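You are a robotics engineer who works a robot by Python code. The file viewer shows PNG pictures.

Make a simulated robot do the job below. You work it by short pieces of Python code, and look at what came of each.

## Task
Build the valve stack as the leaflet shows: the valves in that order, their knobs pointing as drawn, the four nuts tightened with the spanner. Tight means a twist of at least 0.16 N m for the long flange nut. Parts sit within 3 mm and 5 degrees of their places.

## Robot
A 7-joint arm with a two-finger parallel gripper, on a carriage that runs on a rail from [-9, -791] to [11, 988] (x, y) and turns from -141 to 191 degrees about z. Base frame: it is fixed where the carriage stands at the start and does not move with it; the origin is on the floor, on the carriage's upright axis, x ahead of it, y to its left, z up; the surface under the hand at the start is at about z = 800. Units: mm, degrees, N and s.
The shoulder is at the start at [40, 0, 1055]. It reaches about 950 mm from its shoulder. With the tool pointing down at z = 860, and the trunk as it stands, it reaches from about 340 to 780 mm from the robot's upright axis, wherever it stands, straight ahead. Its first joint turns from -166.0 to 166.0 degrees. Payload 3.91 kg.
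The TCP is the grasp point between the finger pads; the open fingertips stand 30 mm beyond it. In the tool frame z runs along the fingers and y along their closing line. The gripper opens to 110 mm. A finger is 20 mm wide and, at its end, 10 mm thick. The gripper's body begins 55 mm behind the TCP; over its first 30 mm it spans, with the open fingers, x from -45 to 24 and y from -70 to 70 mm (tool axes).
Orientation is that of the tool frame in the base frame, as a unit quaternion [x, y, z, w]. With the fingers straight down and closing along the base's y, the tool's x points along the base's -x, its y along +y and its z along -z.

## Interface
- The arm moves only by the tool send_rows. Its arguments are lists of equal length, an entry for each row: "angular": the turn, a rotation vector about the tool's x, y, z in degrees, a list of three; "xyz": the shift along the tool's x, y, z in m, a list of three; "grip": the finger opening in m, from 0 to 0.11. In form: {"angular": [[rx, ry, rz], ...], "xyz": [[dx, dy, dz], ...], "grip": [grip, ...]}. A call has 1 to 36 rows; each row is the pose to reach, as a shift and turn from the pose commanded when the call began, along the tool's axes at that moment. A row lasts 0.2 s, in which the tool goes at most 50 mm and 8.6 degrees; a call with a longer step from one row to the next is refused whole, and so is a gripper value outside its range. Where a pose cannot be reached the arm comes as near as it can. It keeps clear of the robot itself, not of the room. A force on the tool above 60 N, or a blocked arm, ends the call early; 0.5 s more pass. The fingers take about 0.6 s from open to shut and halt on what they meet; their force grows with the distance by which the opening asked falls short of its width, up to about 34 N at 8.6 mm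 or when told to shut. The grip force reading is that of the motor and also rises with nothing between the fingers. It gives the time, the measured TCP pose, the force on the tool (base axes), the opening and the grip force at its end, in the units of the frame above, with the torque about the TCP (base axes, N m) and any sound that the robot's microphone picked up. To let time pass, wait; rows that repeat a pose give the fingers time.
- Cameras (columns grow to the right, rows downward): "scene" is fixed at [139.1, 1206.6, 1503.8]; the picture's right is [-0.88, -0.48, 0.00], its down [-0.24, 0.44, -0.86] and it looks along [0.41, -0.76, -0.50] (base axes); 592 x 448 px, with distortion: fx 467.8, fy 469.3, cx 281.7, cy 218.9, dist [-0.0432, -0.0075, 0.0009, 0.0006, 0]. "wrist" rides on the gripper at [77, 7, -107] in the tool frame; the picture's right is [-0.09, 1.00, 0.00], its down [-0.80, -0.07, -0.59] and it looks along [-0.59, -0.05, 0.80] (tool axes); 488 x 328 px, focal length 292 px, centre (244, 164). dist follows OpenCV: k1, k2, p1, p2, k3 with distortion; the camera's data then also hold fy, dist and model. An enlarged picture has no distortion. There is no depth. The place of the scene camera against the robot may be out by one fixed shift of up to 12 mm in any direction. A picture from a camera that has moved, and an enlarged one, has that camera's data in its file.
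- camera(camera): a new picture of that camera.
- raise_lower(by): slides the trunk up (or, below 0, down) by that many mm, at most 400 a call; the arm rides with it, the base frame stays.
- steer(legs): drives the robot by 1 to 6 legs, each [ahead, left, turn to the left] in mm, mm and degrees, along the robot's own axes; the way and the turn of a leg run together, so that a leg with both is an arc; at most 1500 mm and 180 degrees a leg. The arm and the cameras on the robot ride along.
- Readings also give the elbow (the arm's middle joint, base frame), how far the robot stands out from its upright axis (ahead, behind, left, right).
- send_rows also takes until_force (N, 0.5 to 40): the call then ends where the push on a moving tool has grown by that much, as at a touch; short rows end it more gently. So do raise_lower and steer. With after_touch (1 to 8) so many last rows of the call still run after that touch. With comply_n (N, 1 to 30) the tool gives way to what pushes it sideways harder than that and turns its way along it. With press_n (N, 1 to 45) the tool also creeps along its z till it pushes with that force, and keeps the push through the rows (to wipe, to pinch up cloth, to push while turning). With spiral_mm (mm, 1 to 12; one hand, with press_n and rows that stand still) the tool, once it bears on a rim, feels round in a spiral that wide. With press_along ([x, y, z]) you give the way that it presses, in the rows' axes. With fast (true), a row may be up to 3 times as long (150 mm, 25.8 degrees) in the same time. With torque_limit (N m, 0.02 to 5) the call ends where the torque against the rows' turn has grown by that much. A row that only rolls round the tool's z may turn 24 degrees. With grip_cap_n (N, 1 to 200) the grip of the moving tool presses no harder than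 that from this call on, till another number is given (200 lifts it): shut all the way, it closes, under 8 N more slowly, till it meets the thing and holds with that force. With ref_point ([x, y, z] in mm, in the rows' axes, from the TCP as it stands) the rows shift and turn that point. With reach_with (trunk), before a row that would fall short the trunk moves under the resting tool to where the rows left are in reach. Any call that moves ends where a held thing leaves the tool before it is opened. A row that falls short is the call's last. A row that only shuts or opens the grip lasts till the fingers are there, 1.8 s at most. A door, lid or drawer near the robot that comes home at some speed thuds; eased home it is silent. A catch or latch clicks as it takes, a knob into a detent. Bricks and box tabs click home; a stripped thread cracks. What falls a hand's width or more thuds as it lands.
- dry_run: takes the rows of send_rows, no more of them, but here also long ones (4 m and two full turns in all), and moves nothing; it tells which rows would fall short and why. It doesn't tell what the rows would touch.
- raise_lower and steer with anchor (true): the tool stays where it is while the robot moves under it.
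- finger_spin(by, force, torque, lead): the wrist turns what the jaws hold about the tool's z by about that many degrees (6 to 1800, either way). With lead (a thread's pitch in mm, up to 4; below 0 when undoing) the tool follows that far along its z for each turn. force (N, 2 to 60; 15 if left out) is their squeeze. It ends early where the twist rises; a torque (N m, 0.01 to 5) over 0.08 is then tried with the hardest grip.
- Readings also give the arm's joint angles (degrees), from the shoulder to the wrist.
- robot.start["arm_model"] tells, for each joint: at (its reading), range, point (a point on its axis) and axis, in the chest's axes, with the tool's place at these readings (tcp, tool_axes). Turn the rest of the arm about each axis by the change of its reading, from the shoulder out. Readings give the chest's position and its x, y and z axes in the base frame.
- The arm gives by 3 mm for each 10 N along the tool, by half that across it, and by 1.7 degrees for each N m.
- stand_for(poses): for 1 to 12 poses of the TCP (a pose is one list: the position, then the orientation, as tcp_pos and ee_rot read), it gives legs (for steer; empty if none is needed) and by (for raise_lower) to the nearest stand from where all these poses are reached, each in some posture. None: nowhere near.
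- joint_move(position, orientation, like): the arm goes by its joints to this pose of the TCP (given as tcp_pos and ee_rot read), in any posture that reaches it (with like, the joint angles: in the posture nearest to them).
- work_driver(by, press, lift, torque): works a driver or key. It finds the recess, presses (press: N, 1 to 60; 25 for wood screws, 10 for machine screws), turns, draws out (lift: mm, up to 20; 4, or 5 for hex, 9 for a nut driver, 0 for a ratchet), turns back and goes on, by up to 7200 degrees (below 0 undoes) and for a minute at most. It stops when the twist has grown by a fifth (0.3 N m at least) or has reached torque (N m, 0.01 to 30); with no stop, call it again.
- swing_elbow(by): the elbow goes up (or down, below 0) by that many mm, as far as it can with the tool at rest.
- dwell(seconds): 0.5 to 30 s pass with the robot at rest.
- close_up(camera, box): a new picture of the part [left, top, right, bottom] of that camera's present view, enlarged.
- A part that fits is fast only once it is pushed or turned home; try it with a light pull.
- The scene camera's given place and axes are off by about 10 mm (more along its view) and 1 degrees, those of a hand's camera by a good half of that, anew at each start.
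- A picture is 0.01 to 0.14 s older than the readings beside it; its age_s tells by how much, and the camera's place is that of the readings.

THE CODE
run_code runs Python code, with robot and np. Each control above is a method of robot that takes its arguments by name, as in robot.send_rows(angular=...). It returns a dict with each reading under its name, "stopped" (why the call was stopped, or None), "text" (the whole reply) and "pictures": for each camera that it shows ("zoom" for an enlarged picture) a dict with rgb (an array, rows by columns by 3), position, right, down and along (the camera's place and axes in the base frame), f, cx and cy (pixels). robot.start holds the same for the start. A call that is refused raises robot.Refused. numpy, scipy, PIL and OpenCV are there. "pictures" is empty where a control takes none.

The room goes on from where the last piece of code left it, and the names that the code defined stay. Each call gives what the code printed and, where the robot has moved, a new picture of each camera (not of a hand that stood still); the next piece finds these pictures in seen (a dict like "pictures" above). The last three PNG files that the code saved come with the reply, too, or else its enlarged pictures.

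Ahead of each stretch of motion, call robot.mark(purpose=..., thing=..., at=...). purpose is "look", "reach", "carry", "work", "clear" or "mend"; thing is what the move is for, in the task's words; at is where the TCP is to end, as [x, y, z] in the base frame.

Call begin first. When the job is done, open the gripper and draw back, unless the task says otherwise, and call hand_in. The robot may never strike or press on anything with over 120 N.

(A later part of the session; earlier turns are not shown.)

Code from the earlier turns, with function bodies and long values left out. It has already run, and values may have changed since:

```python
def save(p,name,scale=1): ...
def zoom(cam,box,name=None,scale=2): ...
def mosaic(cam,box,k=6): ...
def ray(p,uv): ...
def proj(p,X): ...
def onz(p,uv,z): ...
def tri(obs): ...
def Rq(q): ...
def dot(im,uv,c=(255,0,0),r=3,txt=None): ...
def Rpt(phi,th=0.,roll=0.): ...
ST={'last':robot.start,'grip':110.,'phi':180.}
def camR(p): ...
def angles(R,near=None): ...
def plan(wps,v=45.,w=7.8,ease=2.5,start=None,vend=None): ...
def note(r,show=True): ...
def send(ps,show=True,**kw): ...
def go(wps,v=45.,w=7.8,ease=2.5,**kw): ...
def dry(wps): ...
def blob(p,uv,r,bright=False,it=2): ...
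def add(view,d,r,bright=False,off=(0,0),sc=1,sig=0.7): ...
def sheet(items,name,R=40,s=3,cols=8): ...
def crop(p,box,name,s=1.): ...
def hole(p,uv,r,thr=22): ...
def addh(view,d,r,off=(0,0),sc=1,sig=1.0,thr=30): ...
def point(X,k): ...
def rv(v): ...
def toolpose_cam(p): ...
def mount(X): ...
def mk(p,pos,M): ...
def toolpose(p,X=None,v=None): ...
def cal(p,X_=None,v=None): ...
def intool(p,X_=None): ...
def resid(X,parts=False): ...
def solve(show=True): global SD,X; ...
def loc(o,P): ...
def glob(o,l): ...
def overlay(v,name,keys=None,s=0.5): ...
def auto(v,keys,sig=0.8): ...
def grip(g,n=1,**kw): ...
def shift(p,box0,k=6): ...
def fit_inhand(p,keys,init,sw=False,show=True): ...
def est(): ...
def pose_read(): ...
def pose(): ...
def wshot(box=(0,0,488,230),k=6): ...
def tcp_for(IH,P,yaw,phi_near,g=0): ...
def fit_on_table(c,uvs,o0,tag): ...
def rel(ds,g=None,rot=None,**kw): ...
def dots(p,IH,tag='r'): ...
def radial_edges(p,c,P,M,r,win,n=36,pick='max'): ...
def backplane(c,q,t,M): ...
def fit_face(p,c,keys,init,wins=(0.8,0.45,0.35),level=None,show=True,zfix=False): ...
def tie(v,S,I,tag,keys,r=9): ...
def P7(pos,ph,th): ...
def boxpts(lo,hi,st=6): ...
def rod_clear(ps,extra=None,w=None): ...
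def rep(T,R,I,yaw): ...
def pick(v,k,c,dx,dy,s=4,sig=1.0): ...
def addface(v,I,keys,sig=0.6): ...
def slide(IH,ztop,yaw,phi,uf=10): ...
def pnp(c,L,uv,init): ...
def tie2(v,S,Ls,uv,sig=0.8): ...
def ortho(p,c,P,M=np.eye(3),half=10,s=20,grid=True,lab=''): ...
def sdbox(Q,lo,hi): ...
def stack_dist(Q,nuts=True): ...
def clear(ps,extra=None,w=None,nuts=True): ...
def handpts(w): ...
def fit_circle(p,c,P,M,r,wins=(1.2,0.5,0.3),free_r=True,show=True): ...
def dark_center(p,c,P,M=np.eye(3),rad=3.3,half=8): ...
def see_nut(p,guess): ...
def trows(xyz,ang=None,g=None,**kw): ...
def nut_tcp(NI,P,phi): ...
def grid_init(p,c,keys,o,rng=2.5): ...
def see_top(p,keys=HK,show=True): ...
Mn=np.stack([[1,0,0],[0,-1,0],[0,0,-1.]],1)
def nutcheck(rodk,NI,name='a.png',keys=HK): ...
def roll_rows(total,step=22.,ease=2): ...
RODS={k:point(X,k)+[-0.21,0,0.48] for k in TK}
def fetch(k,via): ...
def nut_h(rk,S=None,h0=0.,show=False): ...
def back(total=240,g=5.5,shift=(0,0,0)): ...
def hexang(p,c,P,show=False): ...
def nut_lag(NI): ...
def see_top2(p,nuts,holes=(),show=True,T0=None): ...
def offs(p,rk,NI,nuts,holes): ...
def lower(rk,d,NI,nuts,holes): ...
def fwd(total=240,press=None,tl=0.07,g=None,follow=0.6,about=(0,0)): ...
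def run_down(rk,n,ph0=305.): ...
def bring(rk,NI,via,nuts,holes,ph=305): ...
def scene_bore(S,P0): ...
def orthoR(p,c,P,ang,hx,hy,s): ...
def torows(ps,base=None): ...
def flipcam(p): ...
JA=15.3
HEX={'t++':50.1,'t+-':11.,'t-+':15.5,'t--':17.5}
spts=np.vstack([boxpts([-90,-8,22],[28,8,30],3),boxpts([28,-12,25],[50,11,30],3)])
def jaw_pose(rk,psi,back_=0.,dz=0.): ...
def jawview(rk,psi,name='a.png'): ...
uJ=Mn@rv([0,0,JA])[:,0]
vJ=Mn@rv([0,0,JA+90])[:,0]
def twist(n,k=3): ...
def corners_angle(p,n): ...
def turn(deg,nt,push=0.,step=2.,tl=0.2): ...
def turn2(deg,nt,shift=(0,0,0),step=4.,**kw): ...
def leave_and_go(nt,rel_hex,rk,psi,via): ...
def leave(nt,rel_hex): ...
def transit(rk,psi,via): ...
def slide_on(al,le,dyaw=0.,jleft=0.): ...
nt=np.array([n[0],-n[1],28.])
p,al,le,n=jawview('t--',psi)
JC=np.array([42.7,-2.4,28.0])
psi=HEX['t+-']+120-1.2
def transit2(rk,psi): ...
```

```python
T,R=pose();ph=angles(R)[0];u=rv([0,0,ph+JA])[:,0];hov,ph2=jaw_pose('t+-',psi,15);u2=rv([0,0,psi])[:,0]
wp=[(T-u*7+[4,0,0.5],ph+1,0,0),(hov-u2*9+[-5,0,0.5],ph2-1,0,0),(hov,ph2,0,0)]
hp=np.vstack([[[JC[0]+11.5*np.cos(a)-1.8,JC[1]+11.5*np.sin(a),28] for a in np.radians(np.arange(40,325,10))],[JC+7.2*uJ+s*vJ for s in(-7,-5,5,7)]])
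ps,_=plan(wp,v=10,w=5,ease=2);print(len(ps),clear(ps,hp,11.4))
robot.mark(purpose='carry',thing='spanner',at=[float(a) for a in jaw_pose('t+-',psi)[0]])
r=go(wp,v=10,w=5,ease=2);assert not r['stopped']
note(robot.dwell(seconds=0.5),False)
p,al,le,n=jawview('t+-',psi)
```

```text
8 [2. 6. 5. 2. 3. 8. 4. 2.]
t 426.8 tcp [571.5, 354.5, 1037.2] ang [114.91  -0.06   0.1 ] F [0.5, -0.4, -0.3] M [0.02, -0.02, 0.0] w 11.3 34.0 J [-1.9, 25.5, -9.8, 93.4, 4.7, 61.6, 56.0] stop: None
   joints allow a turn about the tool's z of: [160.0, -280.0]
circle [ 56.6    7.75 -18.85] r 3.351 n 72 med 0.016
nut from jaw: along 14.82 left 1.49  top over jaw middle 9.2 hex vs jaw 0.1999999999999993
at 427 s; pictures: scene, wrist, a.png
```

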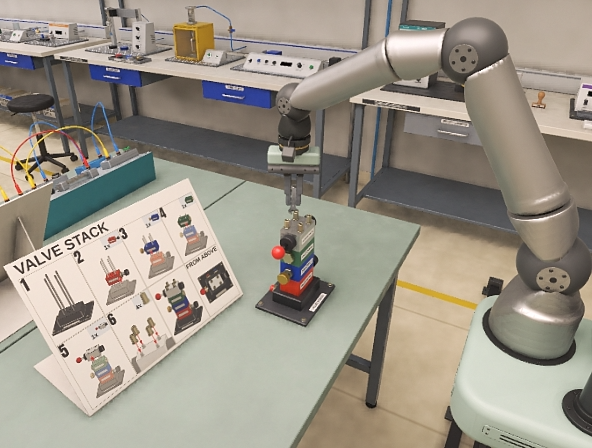

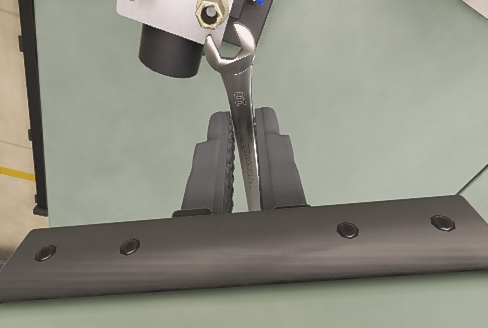

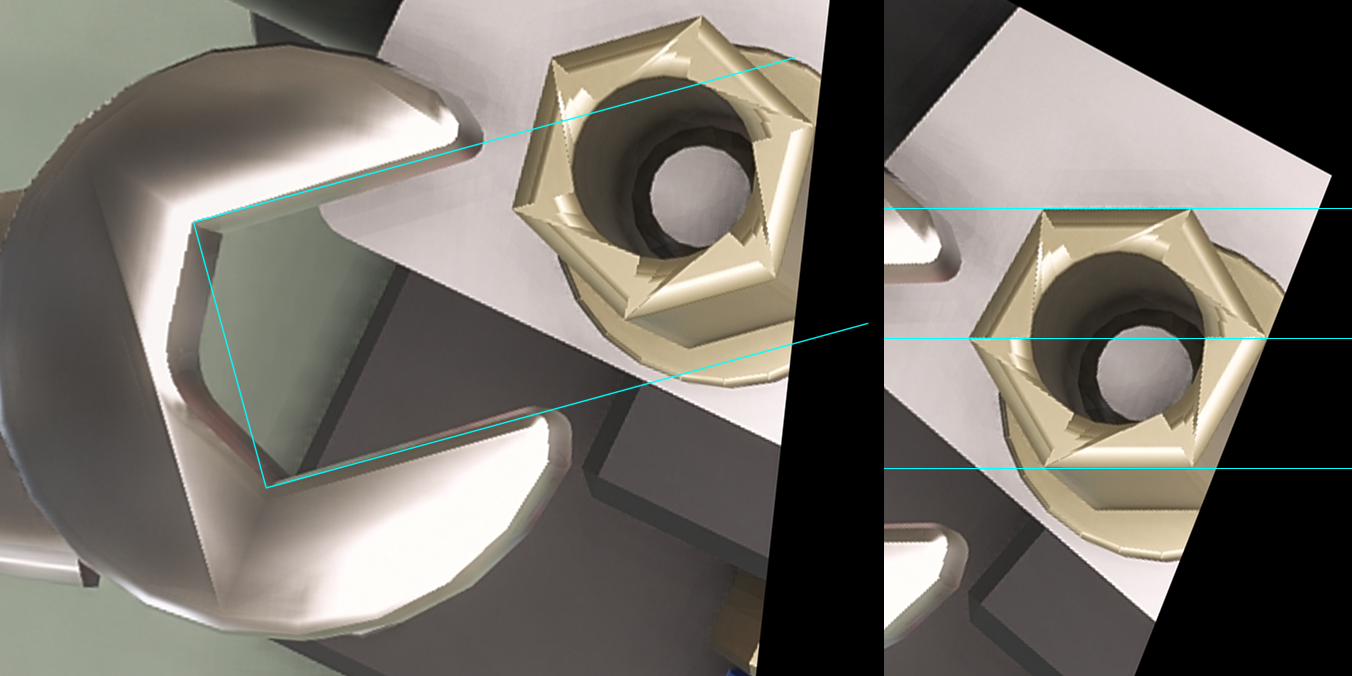

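```python
robot.mark(purpose='work',thing='long flange nut',at=[float(a) for a in jaw_pose('t+-',psi)[0]])
r=slide_on(al-0.3,le,-0.5,0.05)
p,al,le,n=jawview('t+-',psi)
```

```text
t 428.8 tcp [566.9, 355.5, 1036.7] ang [114.08   0.1    0.06] F [0.1, -0.3, -0.2] M [0.02, 0.0, -0.06] w 11.3 34.0 J [-2.2, 24.6, -9.9, 94.7, 4.7, 61.1, 56.7] stop: stopped in row 5: the force on the tool changed by as much as was asked; the commanded pose now lies on the row's line, as far along as the tool got
   joints allow a turn about the tool's z of: [160.0, -280.0] | stopped in row 5: the force on the tool changed by as much as was asked; the commanded pose now lies on the row's line, as far along as the tool got
circle [ 52.79   4.32 -19.13] r 3.339 n 72 med 0.013
nut from jaw: along 10.24 left -0.81  top over jaw middle 8.9 hex vs jaw 1.1999999999999993
at 429 s; pictures: scene, wrist, a.png
```

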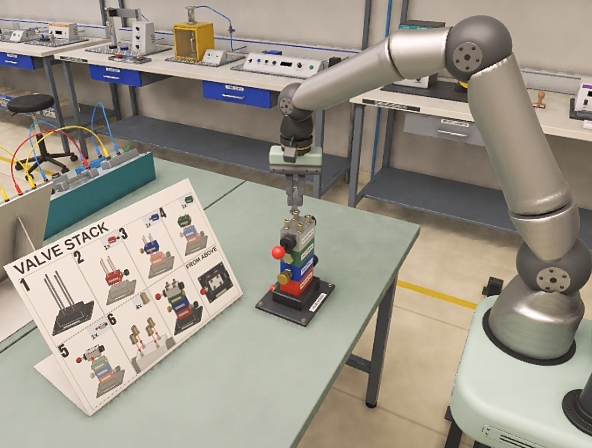

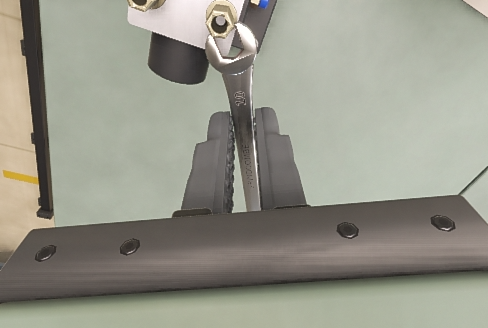

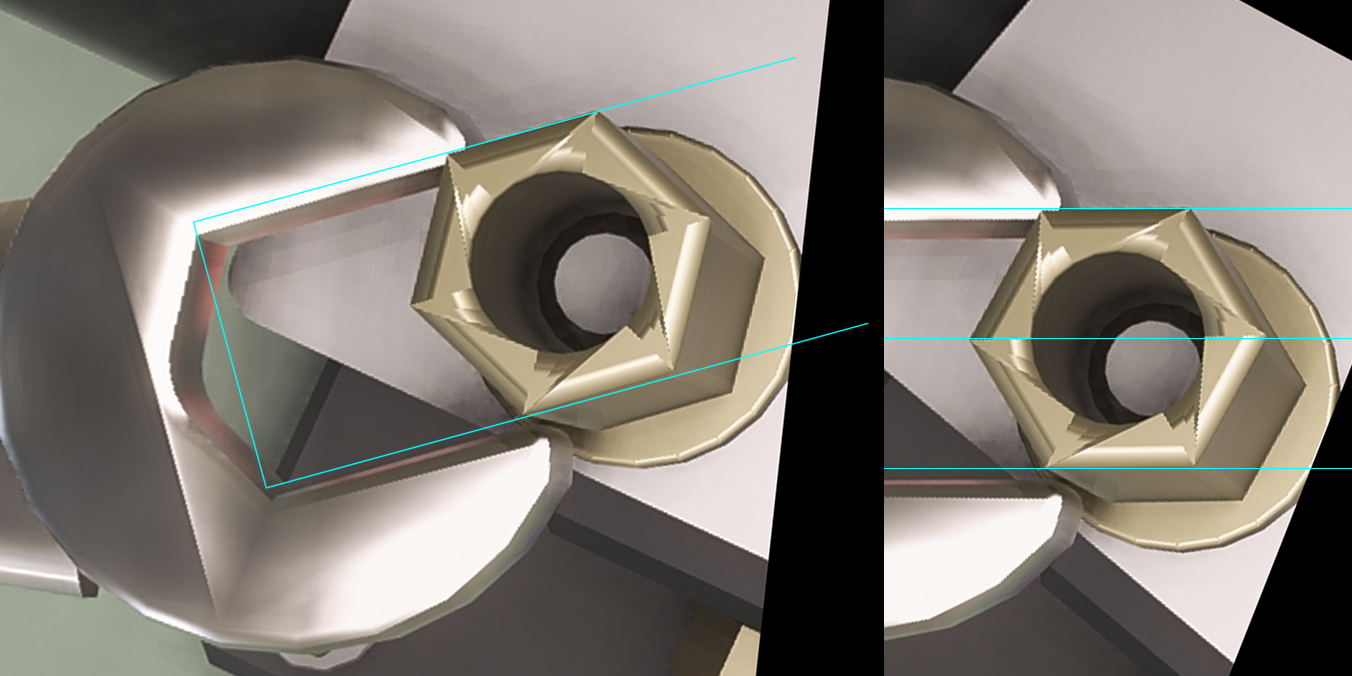

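```python
ss=[0,1,2.2,4,6,8,9.9]
r=trows([uJ*s-vJ*0.4 for s in ss],until_force=7)
p,al,le,n=jawview('t+-',psi)
```

```text
t 430.6 tcp [559.4, 362.5, 1038.9] ang [114.18  -0.06   0.1 ] F [-0.2, -1.2, -1.4] M [-0.03, 0.04, 0.01] w 11.3 34.2 J [-3.0, 23.8, -9.8, 95.9, 4.5, 60.8, 57.5] stop: None
   joints allow a turn about the tool's z of: [160.0, -280.0]
circle [ 44.44   2.39 -20.98] r 3.36 n 72 med 0.015
nut from jaw: along 1.67 left -0.46  top over jaw middle 7.0 hex vs jaw 1.1999999999999993
at 431 s; pictures: scene, wrist, a.png
```

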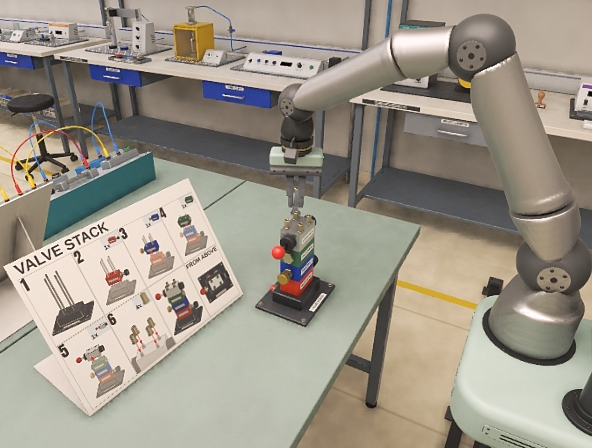

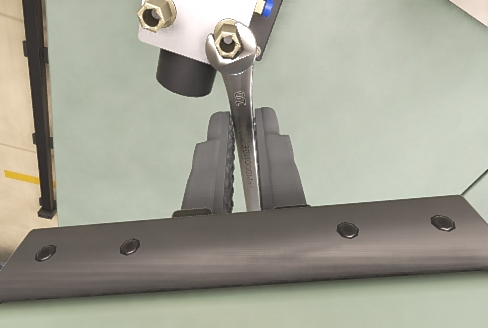

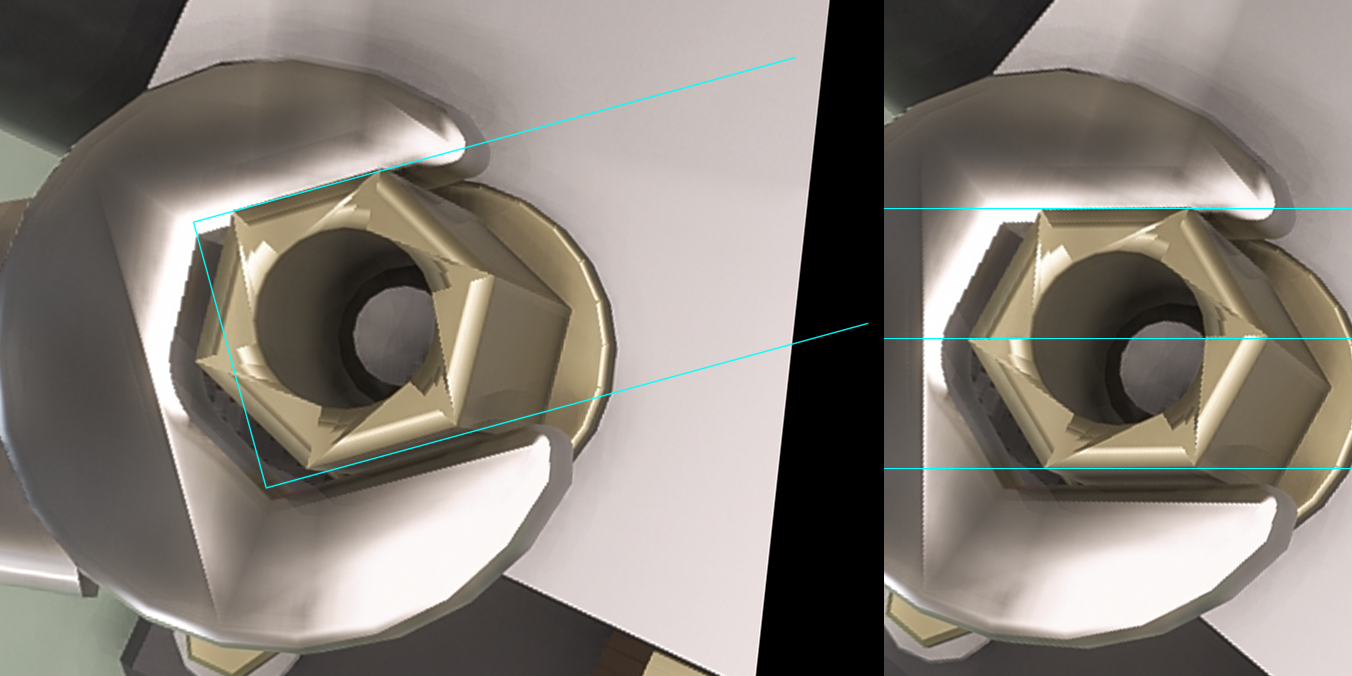

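```python
nt=np.array([n[0],-n[1],28.])
A1=roll_rows(-12,3.5,1.5);A2=[-12+a for a in roll_rows(30,3.5,1.5)];A=A1+A2
r=trows([uJ*0.8*min(1,(i+1)/4) for i in range(len(A))],[(0,0,a) for a in A],ref_point=[float(x) for x in nt]);tau=twist(nt,4)
p,al,le,n=jawview('t+-',psi)
```

```text
t 434.2 tcp [548.9, 359.6, 1038.8] ang [96.32  0.16 -0.01] F [3.4, 0.4, -1.4] M [0.05, -0.12, 0.17] w 11.3 34.1 J [-5.4, 22.3, -13.5, 98.3, 6.0, 60.1, 73.4] stop: None
   joints allow a turn about the tool's z of: [140.0, -300.0]
F [2.34 0.79 0.07] Mz 0.094  twist 0.203 w 11.3 phi 96.32
circle [ 43.71   3.16 -21.2 ] r 3.354 n 72 med 0.015
nut from jaw: along 1.18 left 0.47  top over jaw middle 6.8 hex vs jaw 5.700000000000003
at 436 s; pictures: scene, wrist, a.png
```

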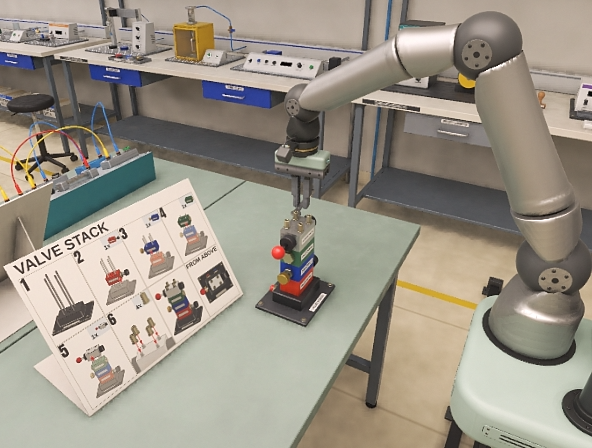

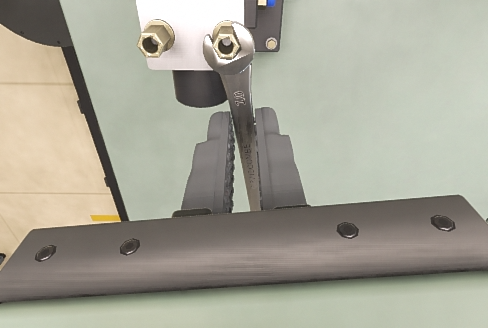

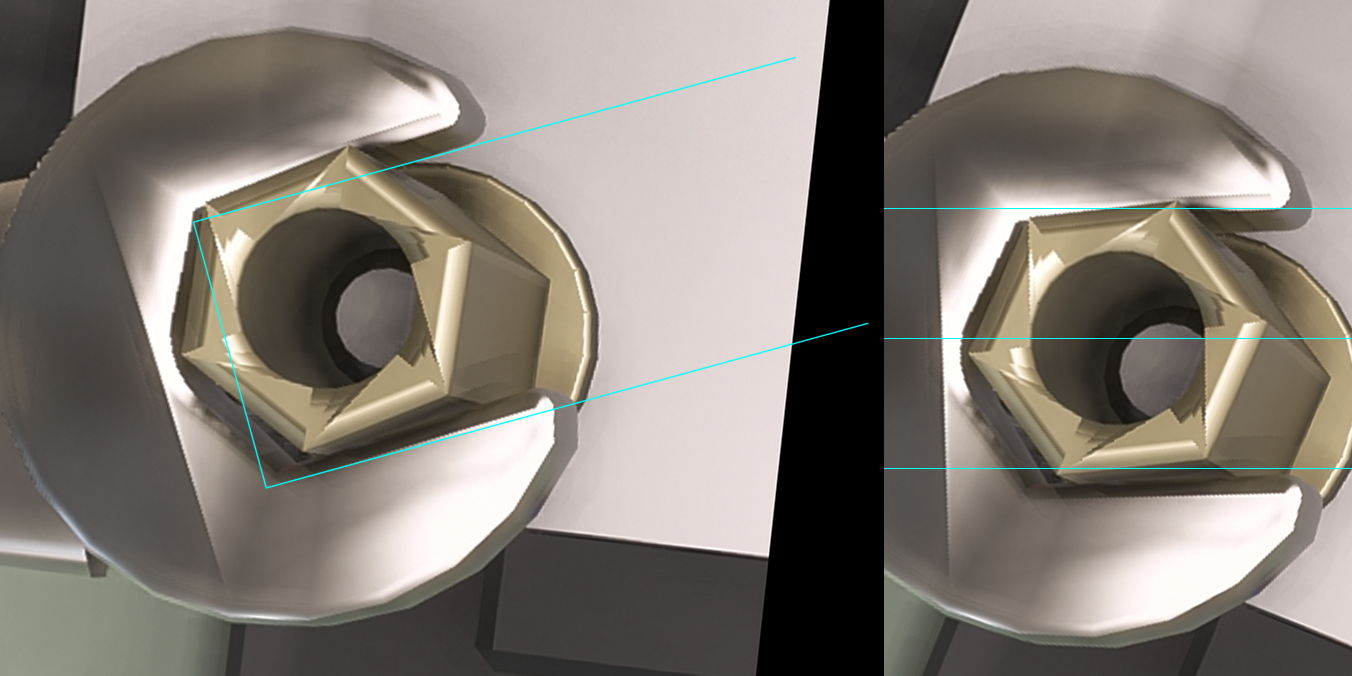

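```python
nt=np.array([n[0],-n[1],28.])
r=turn(4,nt,step=1.0,tl=0.3);tau=twist(nt,4)
p,al,le,n=jawview('t+-',psi)
```

```text
t 437.5 tcp [545.8, 358.0, 1038.9] ang [92.75  0.   -0.  ] F [3.6, -0.9, 0.8] M [0.09, 0.01, 0.19] w 11.3 33.9 J [-6.1, 22.0, -14.3, 99.0, 6.2, 59.8, 76.9] stop: None
   joints allow a turn about the tool's z of: [140.0, -300.0]
F [ 2.56 -1.41  0.05] Mz 0.132  twist 0.236 w 11.3 phi 92.43
circle [ 43.69   3.18 -21.11] r 3.355 n 72 med 0.016
nut from jaw: along 1.16 left 0.49  top over jaw middle 6.9 hex vs jaw 6.200000000000003
at 440 s; pictures: scene, wrist, a.png
```

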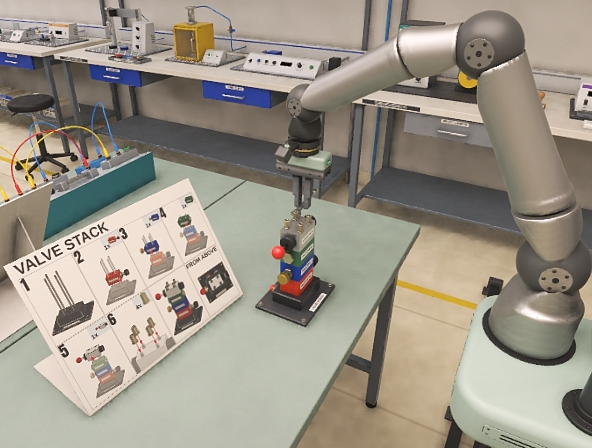

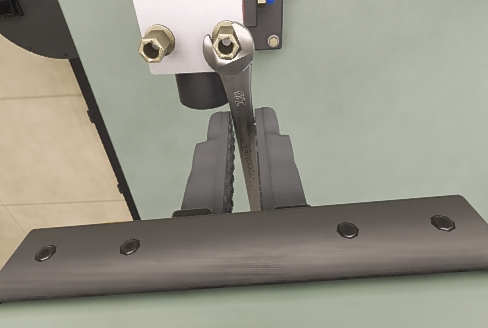

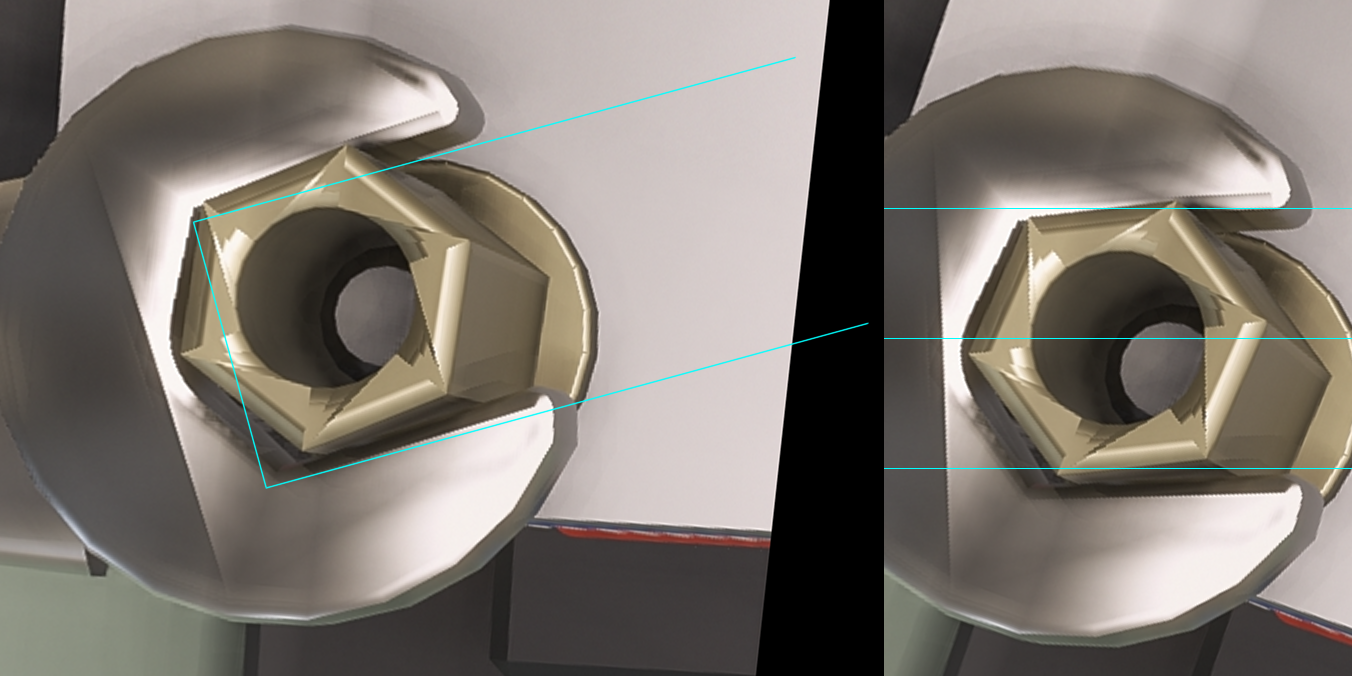

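```python
print(n,psi,HEX,RODS,ST)
T,R=pose(); print(T,angles(R))
```

```text
[ 43.69   3.18 -21.11] 129.8 {'t++': 50.1, 't+-': 11.0, 't-+': 15.5, 't--': 17.5} {'t++': array([ 540.99,  442.21, 1008.05]), 't+-': array([ 540.49,  401.68, 1008.05]), 't-+': array([ 508.96,  442.6 , 1008.05]), 't--': array([ 508.46,  402.07, 1008.05])} {'last': {'stopped': None, 'text': 't: 439.6\ntcp_pos: [545.6, 357.9, 1038.8]\nee_rot: [0.692, 0.722, 0.0, 0.0]\nwrist_force: [2.8, -1.4, 0.2]\nmean force: [2.38, -1.56, 0.63]\nmoment: [0.01, -0.04, 0.1]\ngripper_width: 11.3\ngrip_force: 34.1\njoint angles: [-6.1, 21.9, -14.4, 99.1, 6.2, 59.7, 77.1]\nelbow: [222.2, 412.6, 1392.0]\ntrunk travel left (down, up): [-499.0, 91.0]\nrobot x, y, heading: [4.7, 406.1, -0.1]\nstands out: [598.0, 209.0, 795.0, 1407.0]\nchest position: [4.6, 405.1, 1054.1]\nchest axes: [[1.0, 0.0, -0.0002], [0.0, 1.0, 0.0001], [0.0002, -0.0001, 1.0]]', 't': 439.6, 'tcp_pos': [545.6, 357.9, 1038.8], 'ee_rot': [0.692, 0.722, 0.0, 0.0], 'wrist_force': [2.8, -1.4, 0.2], 'mean force': [2.38, -1.56, 0.63], 'moment': [0.01, -0.04, 0.1], 'gripper_width': 11.3, 'grip_force': 34.1, 'joint angles': [-6.1, 21.9, -14.4, 99.1, 6.2, 59.7, 77.1], 'elbow': [222.2, 412.6, 1392.0], 'trunk travel left (down, up)': [-499.0, 91.0], 'robot x, y, heading': [4.7, 406.1, -0.1], 'stands out': [598.0, 209.0, 795.0, 1407.0], 'chest position': [4.6, 405.1, 1054.1], 'chest axes': [[1.0, 0.0, -0.0002], [0.0, 1.0, 0.0001], [0.0002, -0.0001, 1.0]], 'pictures': {}}, 'grip': 0.0, 'phi': np.float64(92.43085650089142), 'est': (array([ 524.32,  349.81, 1036.13]), array([[-0.21,  0.98,  0.01],
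       [ 0.98,  0.21,  0.01],
       [ 0.01,  0.01, -1.  ]])), 'est_t': 424.9}
[ 545.11  357.9  1038.64] (np.float64(92.534364964102), np.float64(0.01006665629162922), np.float64(-0.004354178807153769))
at 440 s; pictures: none, as the robot has not moved
```

```python
T,R=pose()
robot.mark(purpose='clear',thing='spanner',at=[float(a) for a in T-rv([0,0,angles(R)[0]+JA+5])[:,0]*12.5])
leave(np.array([n[0],-n[1],28.]),5.5)
rk='t-+';psi=HEX[rk]+300-1
T,R=pose();ph=angles(R)[0];u=rv([0,0,ph+JA])[:,0];hov,ph2=jaw_pose(rk,psi,15)
print(T,ph,hov,ph2)
for via in ([((T+hov)/2*[1,1,0]+[0,0,1062],200,0,0)],):
    wp=[(T-u*3+[0,0,18],ph+0.02*(via[0][1]-ph),0,0)]+via+[(hov+[0,0,20],ph2,0,0),(hov,ph2,0,0)]
    ps,_=plan(wp,v=24,w=7.8,ease=2.5);cl=clear(ps,spts,11.4);print(len(ps),cl)
    print(robot.dry_run(**torows(ps[:36]))['text'])
```

```text
t 441.2 tcp [553.1, 349.4, 1038.8] ang [97.7  -0.23  0.26] F [0.2, -0.8, -0.9] M [0.02, -0.01, 0.03] w 11.4 33.5 J [-4.4, 23.3, -13.6, 96.9, 5.9, 60.7, 71.3] stop: None
   joints allow a turn about the tool's z of: [140.0, -300.0]
[ 553.18  348.78 1037.79] 97.67809144967026 [ 475.52  489.4  1037.5 ] 299.2
30 [ 0.  8. 10. 11. 12. 13. 13. 14. 14. 14. 14. 14. 14. 14. 14. 14. 14. 14. 14. 14. 14. 14. 14. 14. 13. 13. 12.  9.  1.  1.]
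every row is in reach
at 441 s; pictures: scene, wrist
```

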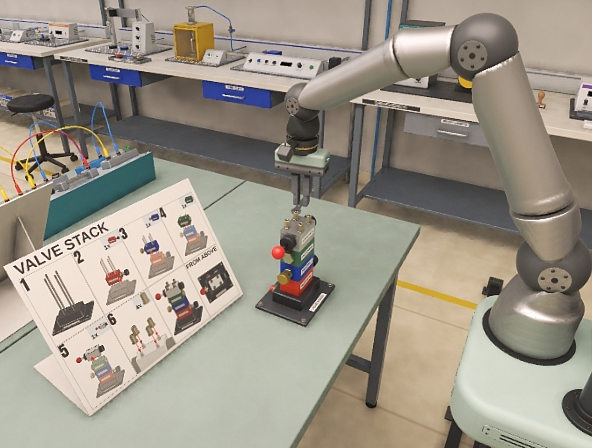

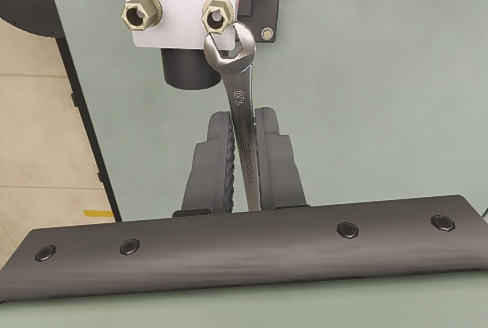

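```python
p,al,le,n=transit(rk,psi,via)
```

```text
30 [ 0.  8. 10. 11. 12. 13. 13. 14. 14. 14. 14. 14. 14. 14. 14. 14. 14. 14. 14. 14. 14. 14. 14. 14. 13. 13. 12.  9.  1.  1.]
t 447.7 tcp [476.5, 487.6, 1038.7] ang [299.23   0.28   0.43] F [-0.1, -1.1, -1.4] M [0.03, 0.01, 0.0] w 11.4 34.1 J [7.4, 13.5, 21.0, 111.9, -5.9, 55.3, -102.8] stop: None
   joints allow a turn about the tool's z of: [290.0, -120.0]
circle [ 55.6    7.1  -20.53] r 3.373 n 72 med 0.013
nut from jaw: along 13.68 left 1.13  top over jaw middle 7.5 hex vs jaw 0.6999999999999993
at 448 s; pictures: scene, wrist, a.png
```

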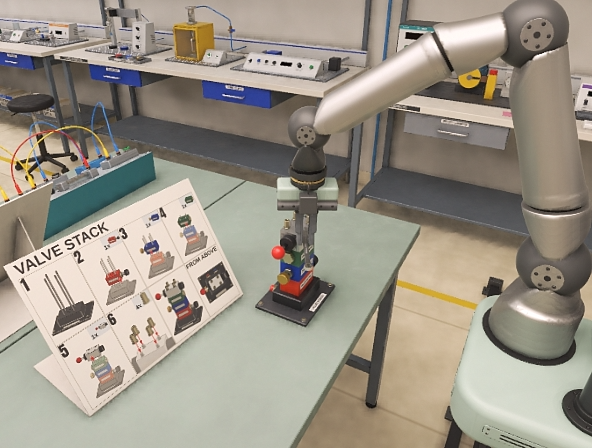

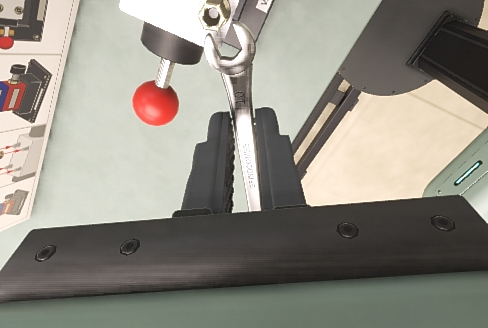

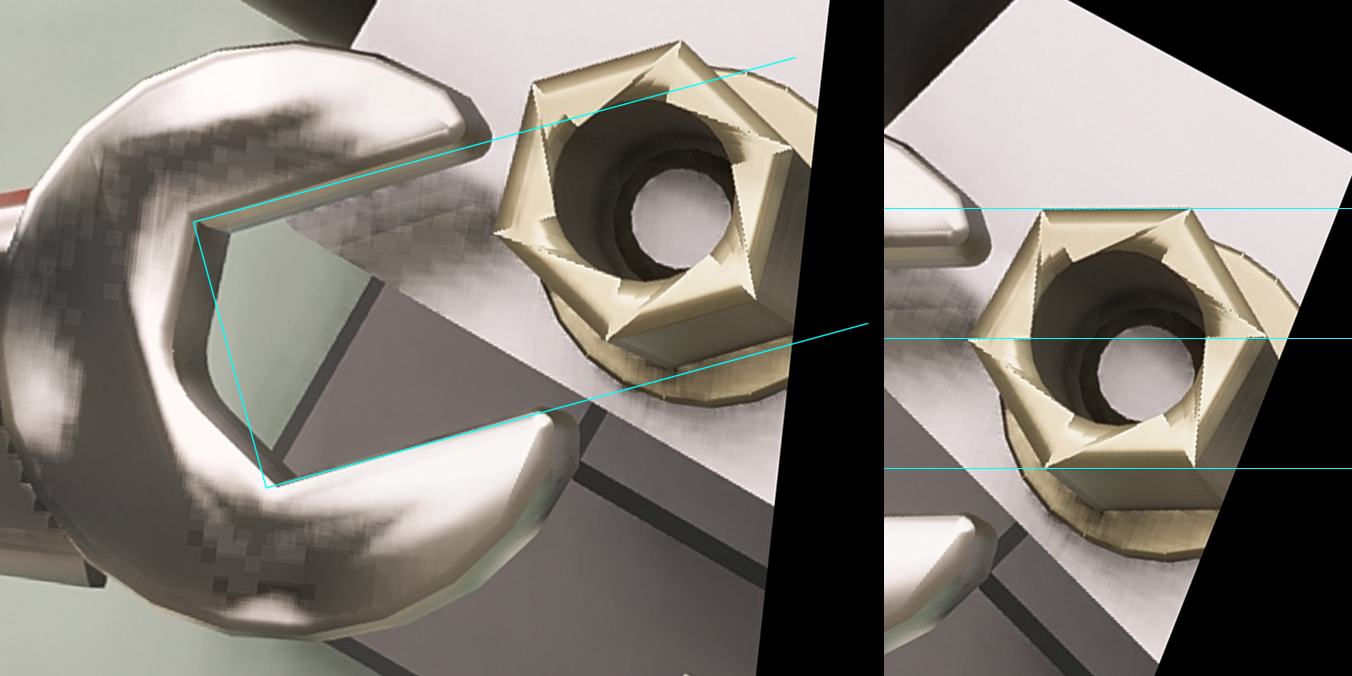

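```python
robot.mark(purpose='work',thing='nut',at=[float(a) for a in jaw_pose(rk,psi)[0]])
r=slide_on(al-0.3,le,0.,0.0)
note(robot.dwell(seconds=0.5),False)
p,al,le,n=jawview(rk,psi)
```

```text
t 450.0 tcp [487.3, 480.6, 1037.8] ang [299.17   0.18   0.37] F [-0.7, -0.5, -0.8] M [-0.01, -0.03, 0.0] w 11.4 34.6 J [8.0, 14.7, 20.6, 110.2, -6.3, 55.9, -103.7] stop: None
   joints allow a turn about the tool's z of: [290.0, -120.0]
circle [ 43.83   1.58 -20.41] r 3.368 n 72 med 0.014
nut from jaw: along 0.87 left -1.09  top over jaw middle 7.6 hex vs jaw -1.3000000000000007
at 451 s; pictures: scene, wrist, a.png
```

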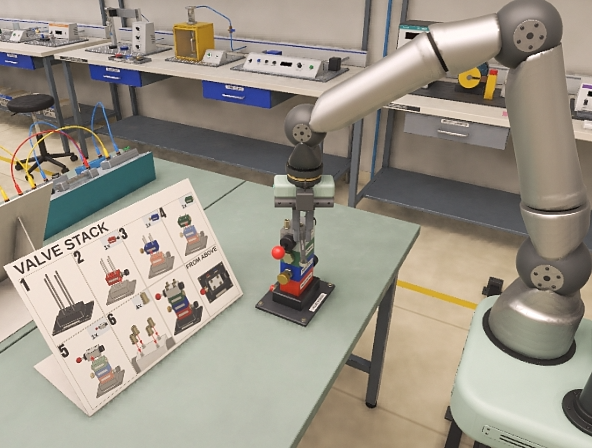

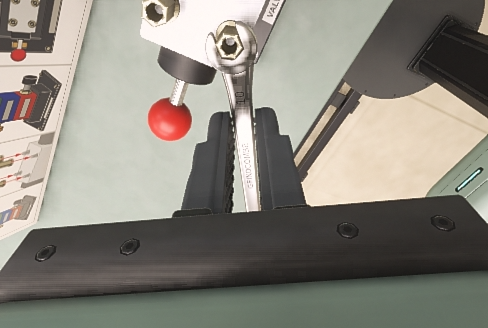

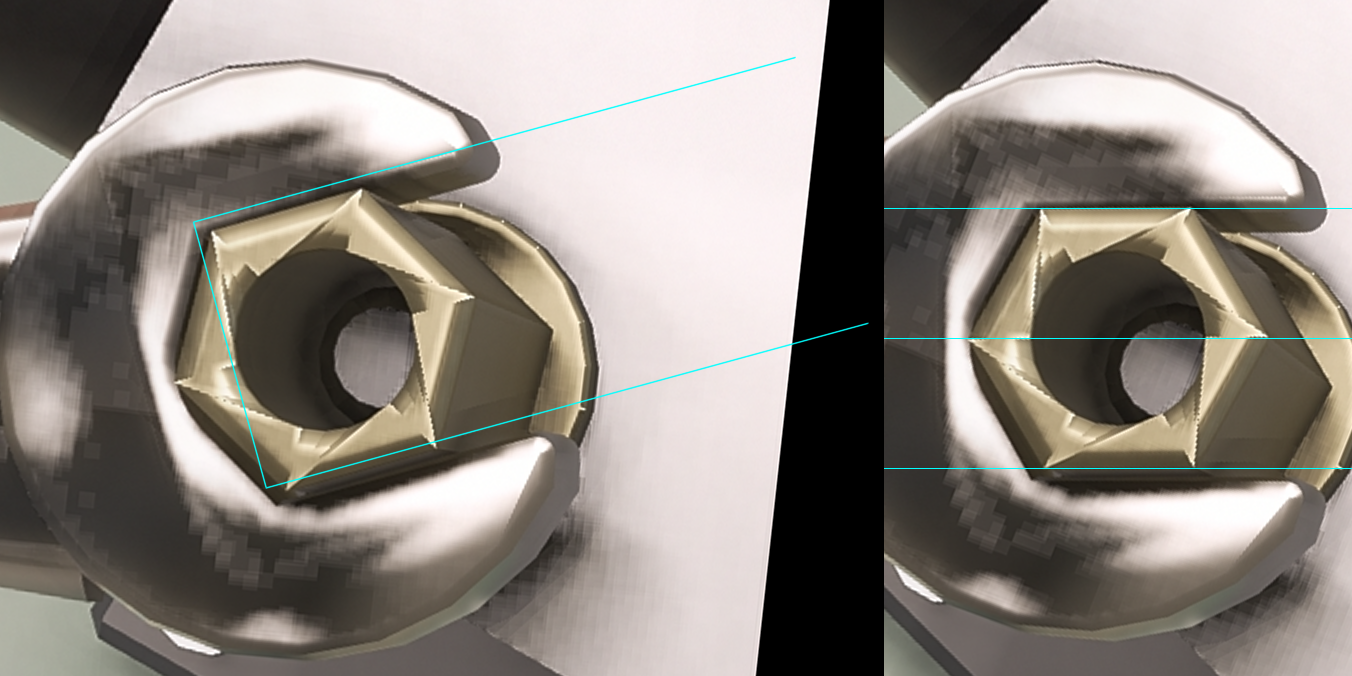

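```python
nt=np.array([n[0],-n[1],28.])
T,R=pose();P=T+R@nt
Te=P-(R@rv([0,0,24]))@nt;print(P,Te)
print(clear([(Te,R@rv([0,0,24]),0)],spts,11.4))
robot.mark(purpose='work',thing='nut',at=[float(a) for a in Te])
r=turn2(24,nt,shift=-uJ*0.4,step=3.,torque_limit=0.35)
tau=twist(nt,4)
p,al,le,n2=jawview(rk,psi)
```

```text
[ 509.54  442.34 1009.97] [ 503.84  485.89 1037.86]
[0.]
t 453.2 tcp [501.9, 486.6, 1038.1] ang [275.59  -0.09  -0.24] F [-4.2, 0.7, -0.8] M [0.06, 0.08, 0.12] w 11.4 33.4 J [4.1, 17.0, 16.8, 106.6, -5.7, 57.4, -80.4] stop: None
   joints allow a turn about the tool's z of: [310.0, -140.0]
F [-4.04  1.05 -0.99] Mz 0.056  twist 0.226 w 11.4 phi 275.27
circle [ 43.63   2.86 -19.95] r 3.359 n 72 med 0.016
nut from jaw: along 1.01 left 0.20  top over jaw middle 8.0 hex vs jaw 1.1999999999999993
at 455 s; pictures: scene, wrist, a.png
```

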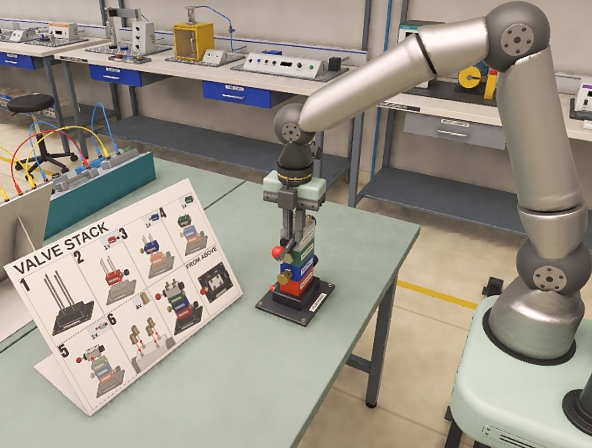

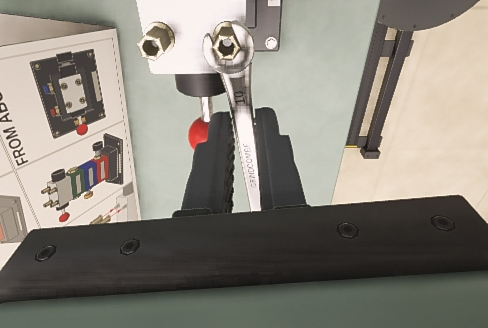

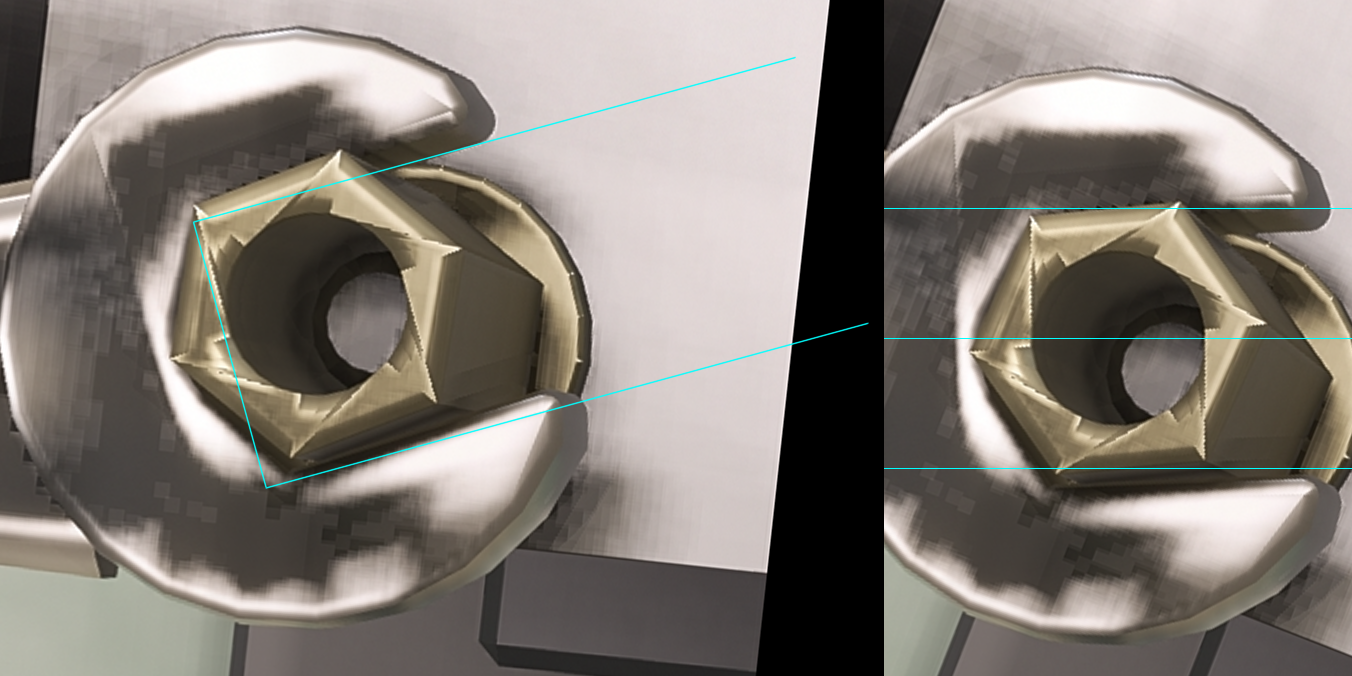

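```python
nt=np.array([n2[0],-n2[1],28.])
T,R=pose();P=T+R@nt;Te=P-(R@rv([0,0,3]))@nt
robot.mark(purpose='work',thing='nut',at=[float(a) for a in Te])
r=turn(3,nt,step=1.)
tau=twist(nt,4)
p,al,le,n=jawview(rk,psi)
print(spts.min(0),spts.max(0),len(spts))
```

```text
t 456.3 tcp [504.2, 486.9, 1037.7] ang [272.59  -0.17  -0.32] F [-3.6, 1.1, -2.5] M [0.11, 0.08, 0.22] w 11.5 33.7 J [3.8, 17.2, 16.4, 106.2, -5.4, 57.6, -77.8] stop: None
   joints allow a turn about the tool's z of: [310.0, -140.0]
F [-2.59  1.29 -2.11] Mz 0.116  twist 0.222 w 11.4 phi 272.27
circle [ 43.71   2.89 -19.72] r 3.347 n 72 med 0.015
nut from jaw: along 1.11 left 0.20  top over jaw middle 8.3 hex vs jaw 2.700000000000003
[-90. -12.  22.] [50. 11. 30.] 696
at 458 s; pictures: scene, wrist, a.png
```

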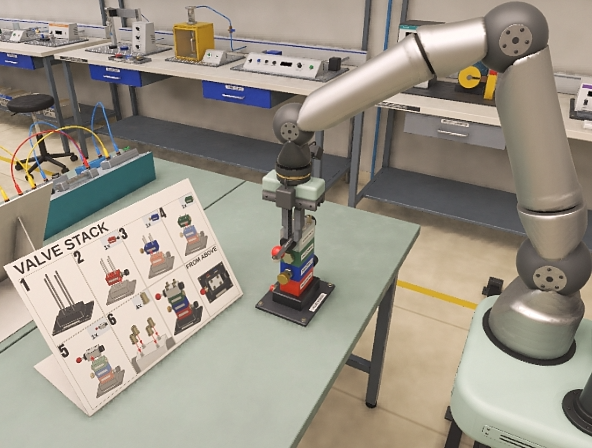

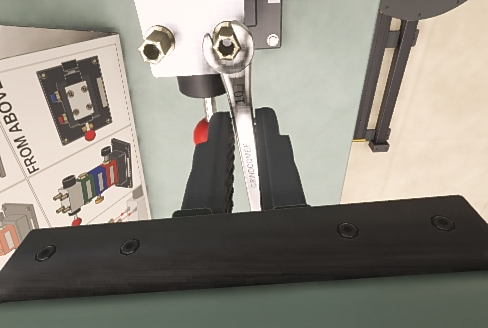

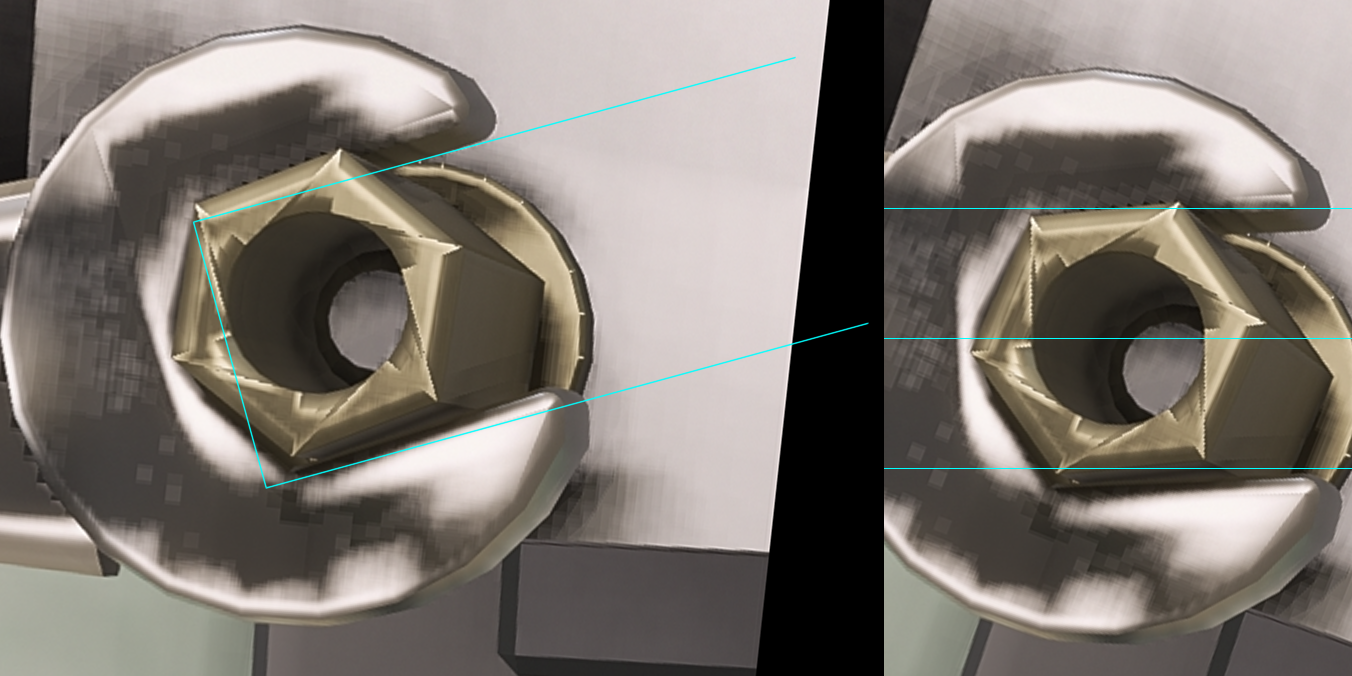

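```python
T,R=pose()
robot.mark(purpose='clear',thing='spanner',at=[float(a) for a in T-rv([0,0,angles(R)[0]+JA+5])[:,0]*12.5])
leave(np.array([n[0],-n[1],28.]),5.5)
T,R=pose();ph=angles(R)[0];u=rv([0,0,ph+JA])[:,0]
PL=np.array([716.3,209.5,830.2])-0.9*rv([0,0,284.5])[:,0]
wp=[(T-u*2+[0,0,22],ph,0,0),([560,440,1075],280,0,0),([660,300,1020],283,0,0),(PL+[0,0,50],284.5,0,0),(PL+[0,0,8],284.5,0,0)]
ps,_=plan(wp,v=36,w=7.8,ease=3);cl=clear(ps,spts,11.4);print(len(ps),cl)
for q in ps: print(np.round(q[0],1))
print(robot.dry_run(**torows(ps[:36]))['text'])
```

```text
t 459.9 tcp [496.0, 497.9, 1037.1] ang [277.87   0.01   0.16] F [-0.1, -0.4, -0.3] M [-0.03, 0.03, 0.02] w 11.4 34.3 J [3.4, 16.2, 17.7, 107.7, -5.8, 56.7, -81.0] stop: None
   joints allow a turn about the tool's z of: [270.0, -140.0]
18 [  1.  13.  22.  26.  27.  33.  41.  52.  66.  82.  99. 118. 127. 125. 115. 107. 106. 106.]
[ 495.7  498.  1042.9]
[ 495.4  498.9 1060.1]
[ 515.5  481.7 1070. ]
[ 541.1  458.8 1073.9]
[ 565.3  434.  1074.8]
[ 586.9  407.4 1070.6]
[ 606.7  380.2 1062.3]
[ 625.2  353.3 1051. ]
[ 642.6  326.7 1037.1]
[ 659.2  301.1 1020.8]
[ 674.6  277.3 1001. ]
[688.4 255.5 978. ]
[700.4 236.  952. ]
[710.1 220.2 922.8]
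[715.7 211.  890.1]
[716.1 210.4 861.3]
[716.1 210.4 844. ]
[716.1 210.4 838.2]
every row is in reach
at 460 s; pictures: scene, wrist
```

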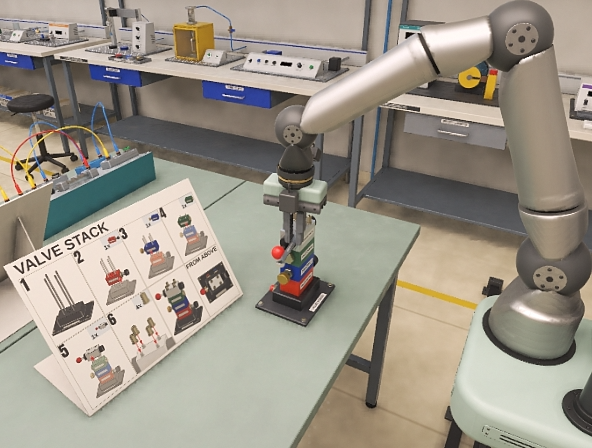

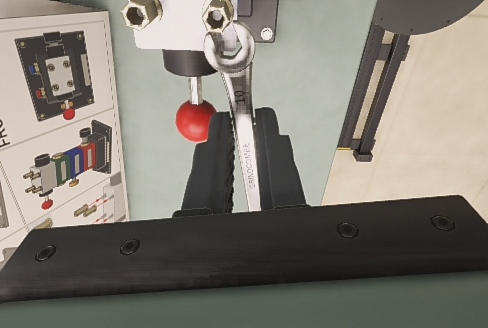

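```python
robot.mark(purpose='carry',thing='spanner',at=[float(a) for a in PL])
r=go(wp,v=36,w=7.8,ease=3);assert not r['stopped']
r=rel([[0,0,-d] for d in (3,5.5,7.5,9,10.5)],until_force=3)
p=wshot((185,0,290,230)) if False else None
```

```text
t 464.0 tcp [716.9, 210.5, 838.6] ang [284.38  -0.16   0.02] F [0.3, 0.7, -0.2] M [-0.04, -0.01, 0.0] w 11.4 34.4 J [21.0, 66.3, 11.6, 51.4, -11.8, 63.3, -115.3] stop: None
   joints allow a turn about the tool's z of: [310.0, -70.0]
t 465.7 tcp [716.3, 211.0, 830.4] ang [284.38  -0.16   0.02] F [1.1, -0.2, -0.2] M [0.02, 0.0, -0.01] w 11.4 34.4 J [21.0, 67.1, 11.6, 51.1, -11.8, 62.8, -115.3] stop: stopped in row 5: the force on the tool changed by as much as was asked; the commanded pose now lies on the row's line, as far along as the tool got
   joints allow a turn about the tool's z of: [310.0, -70.0] | stopped in row 5: the force on the tool changed by as much as was asked; the commanded pose now lies on the row's line, as far along as the tool got
at 466 s; pictures: scene, wrist
```

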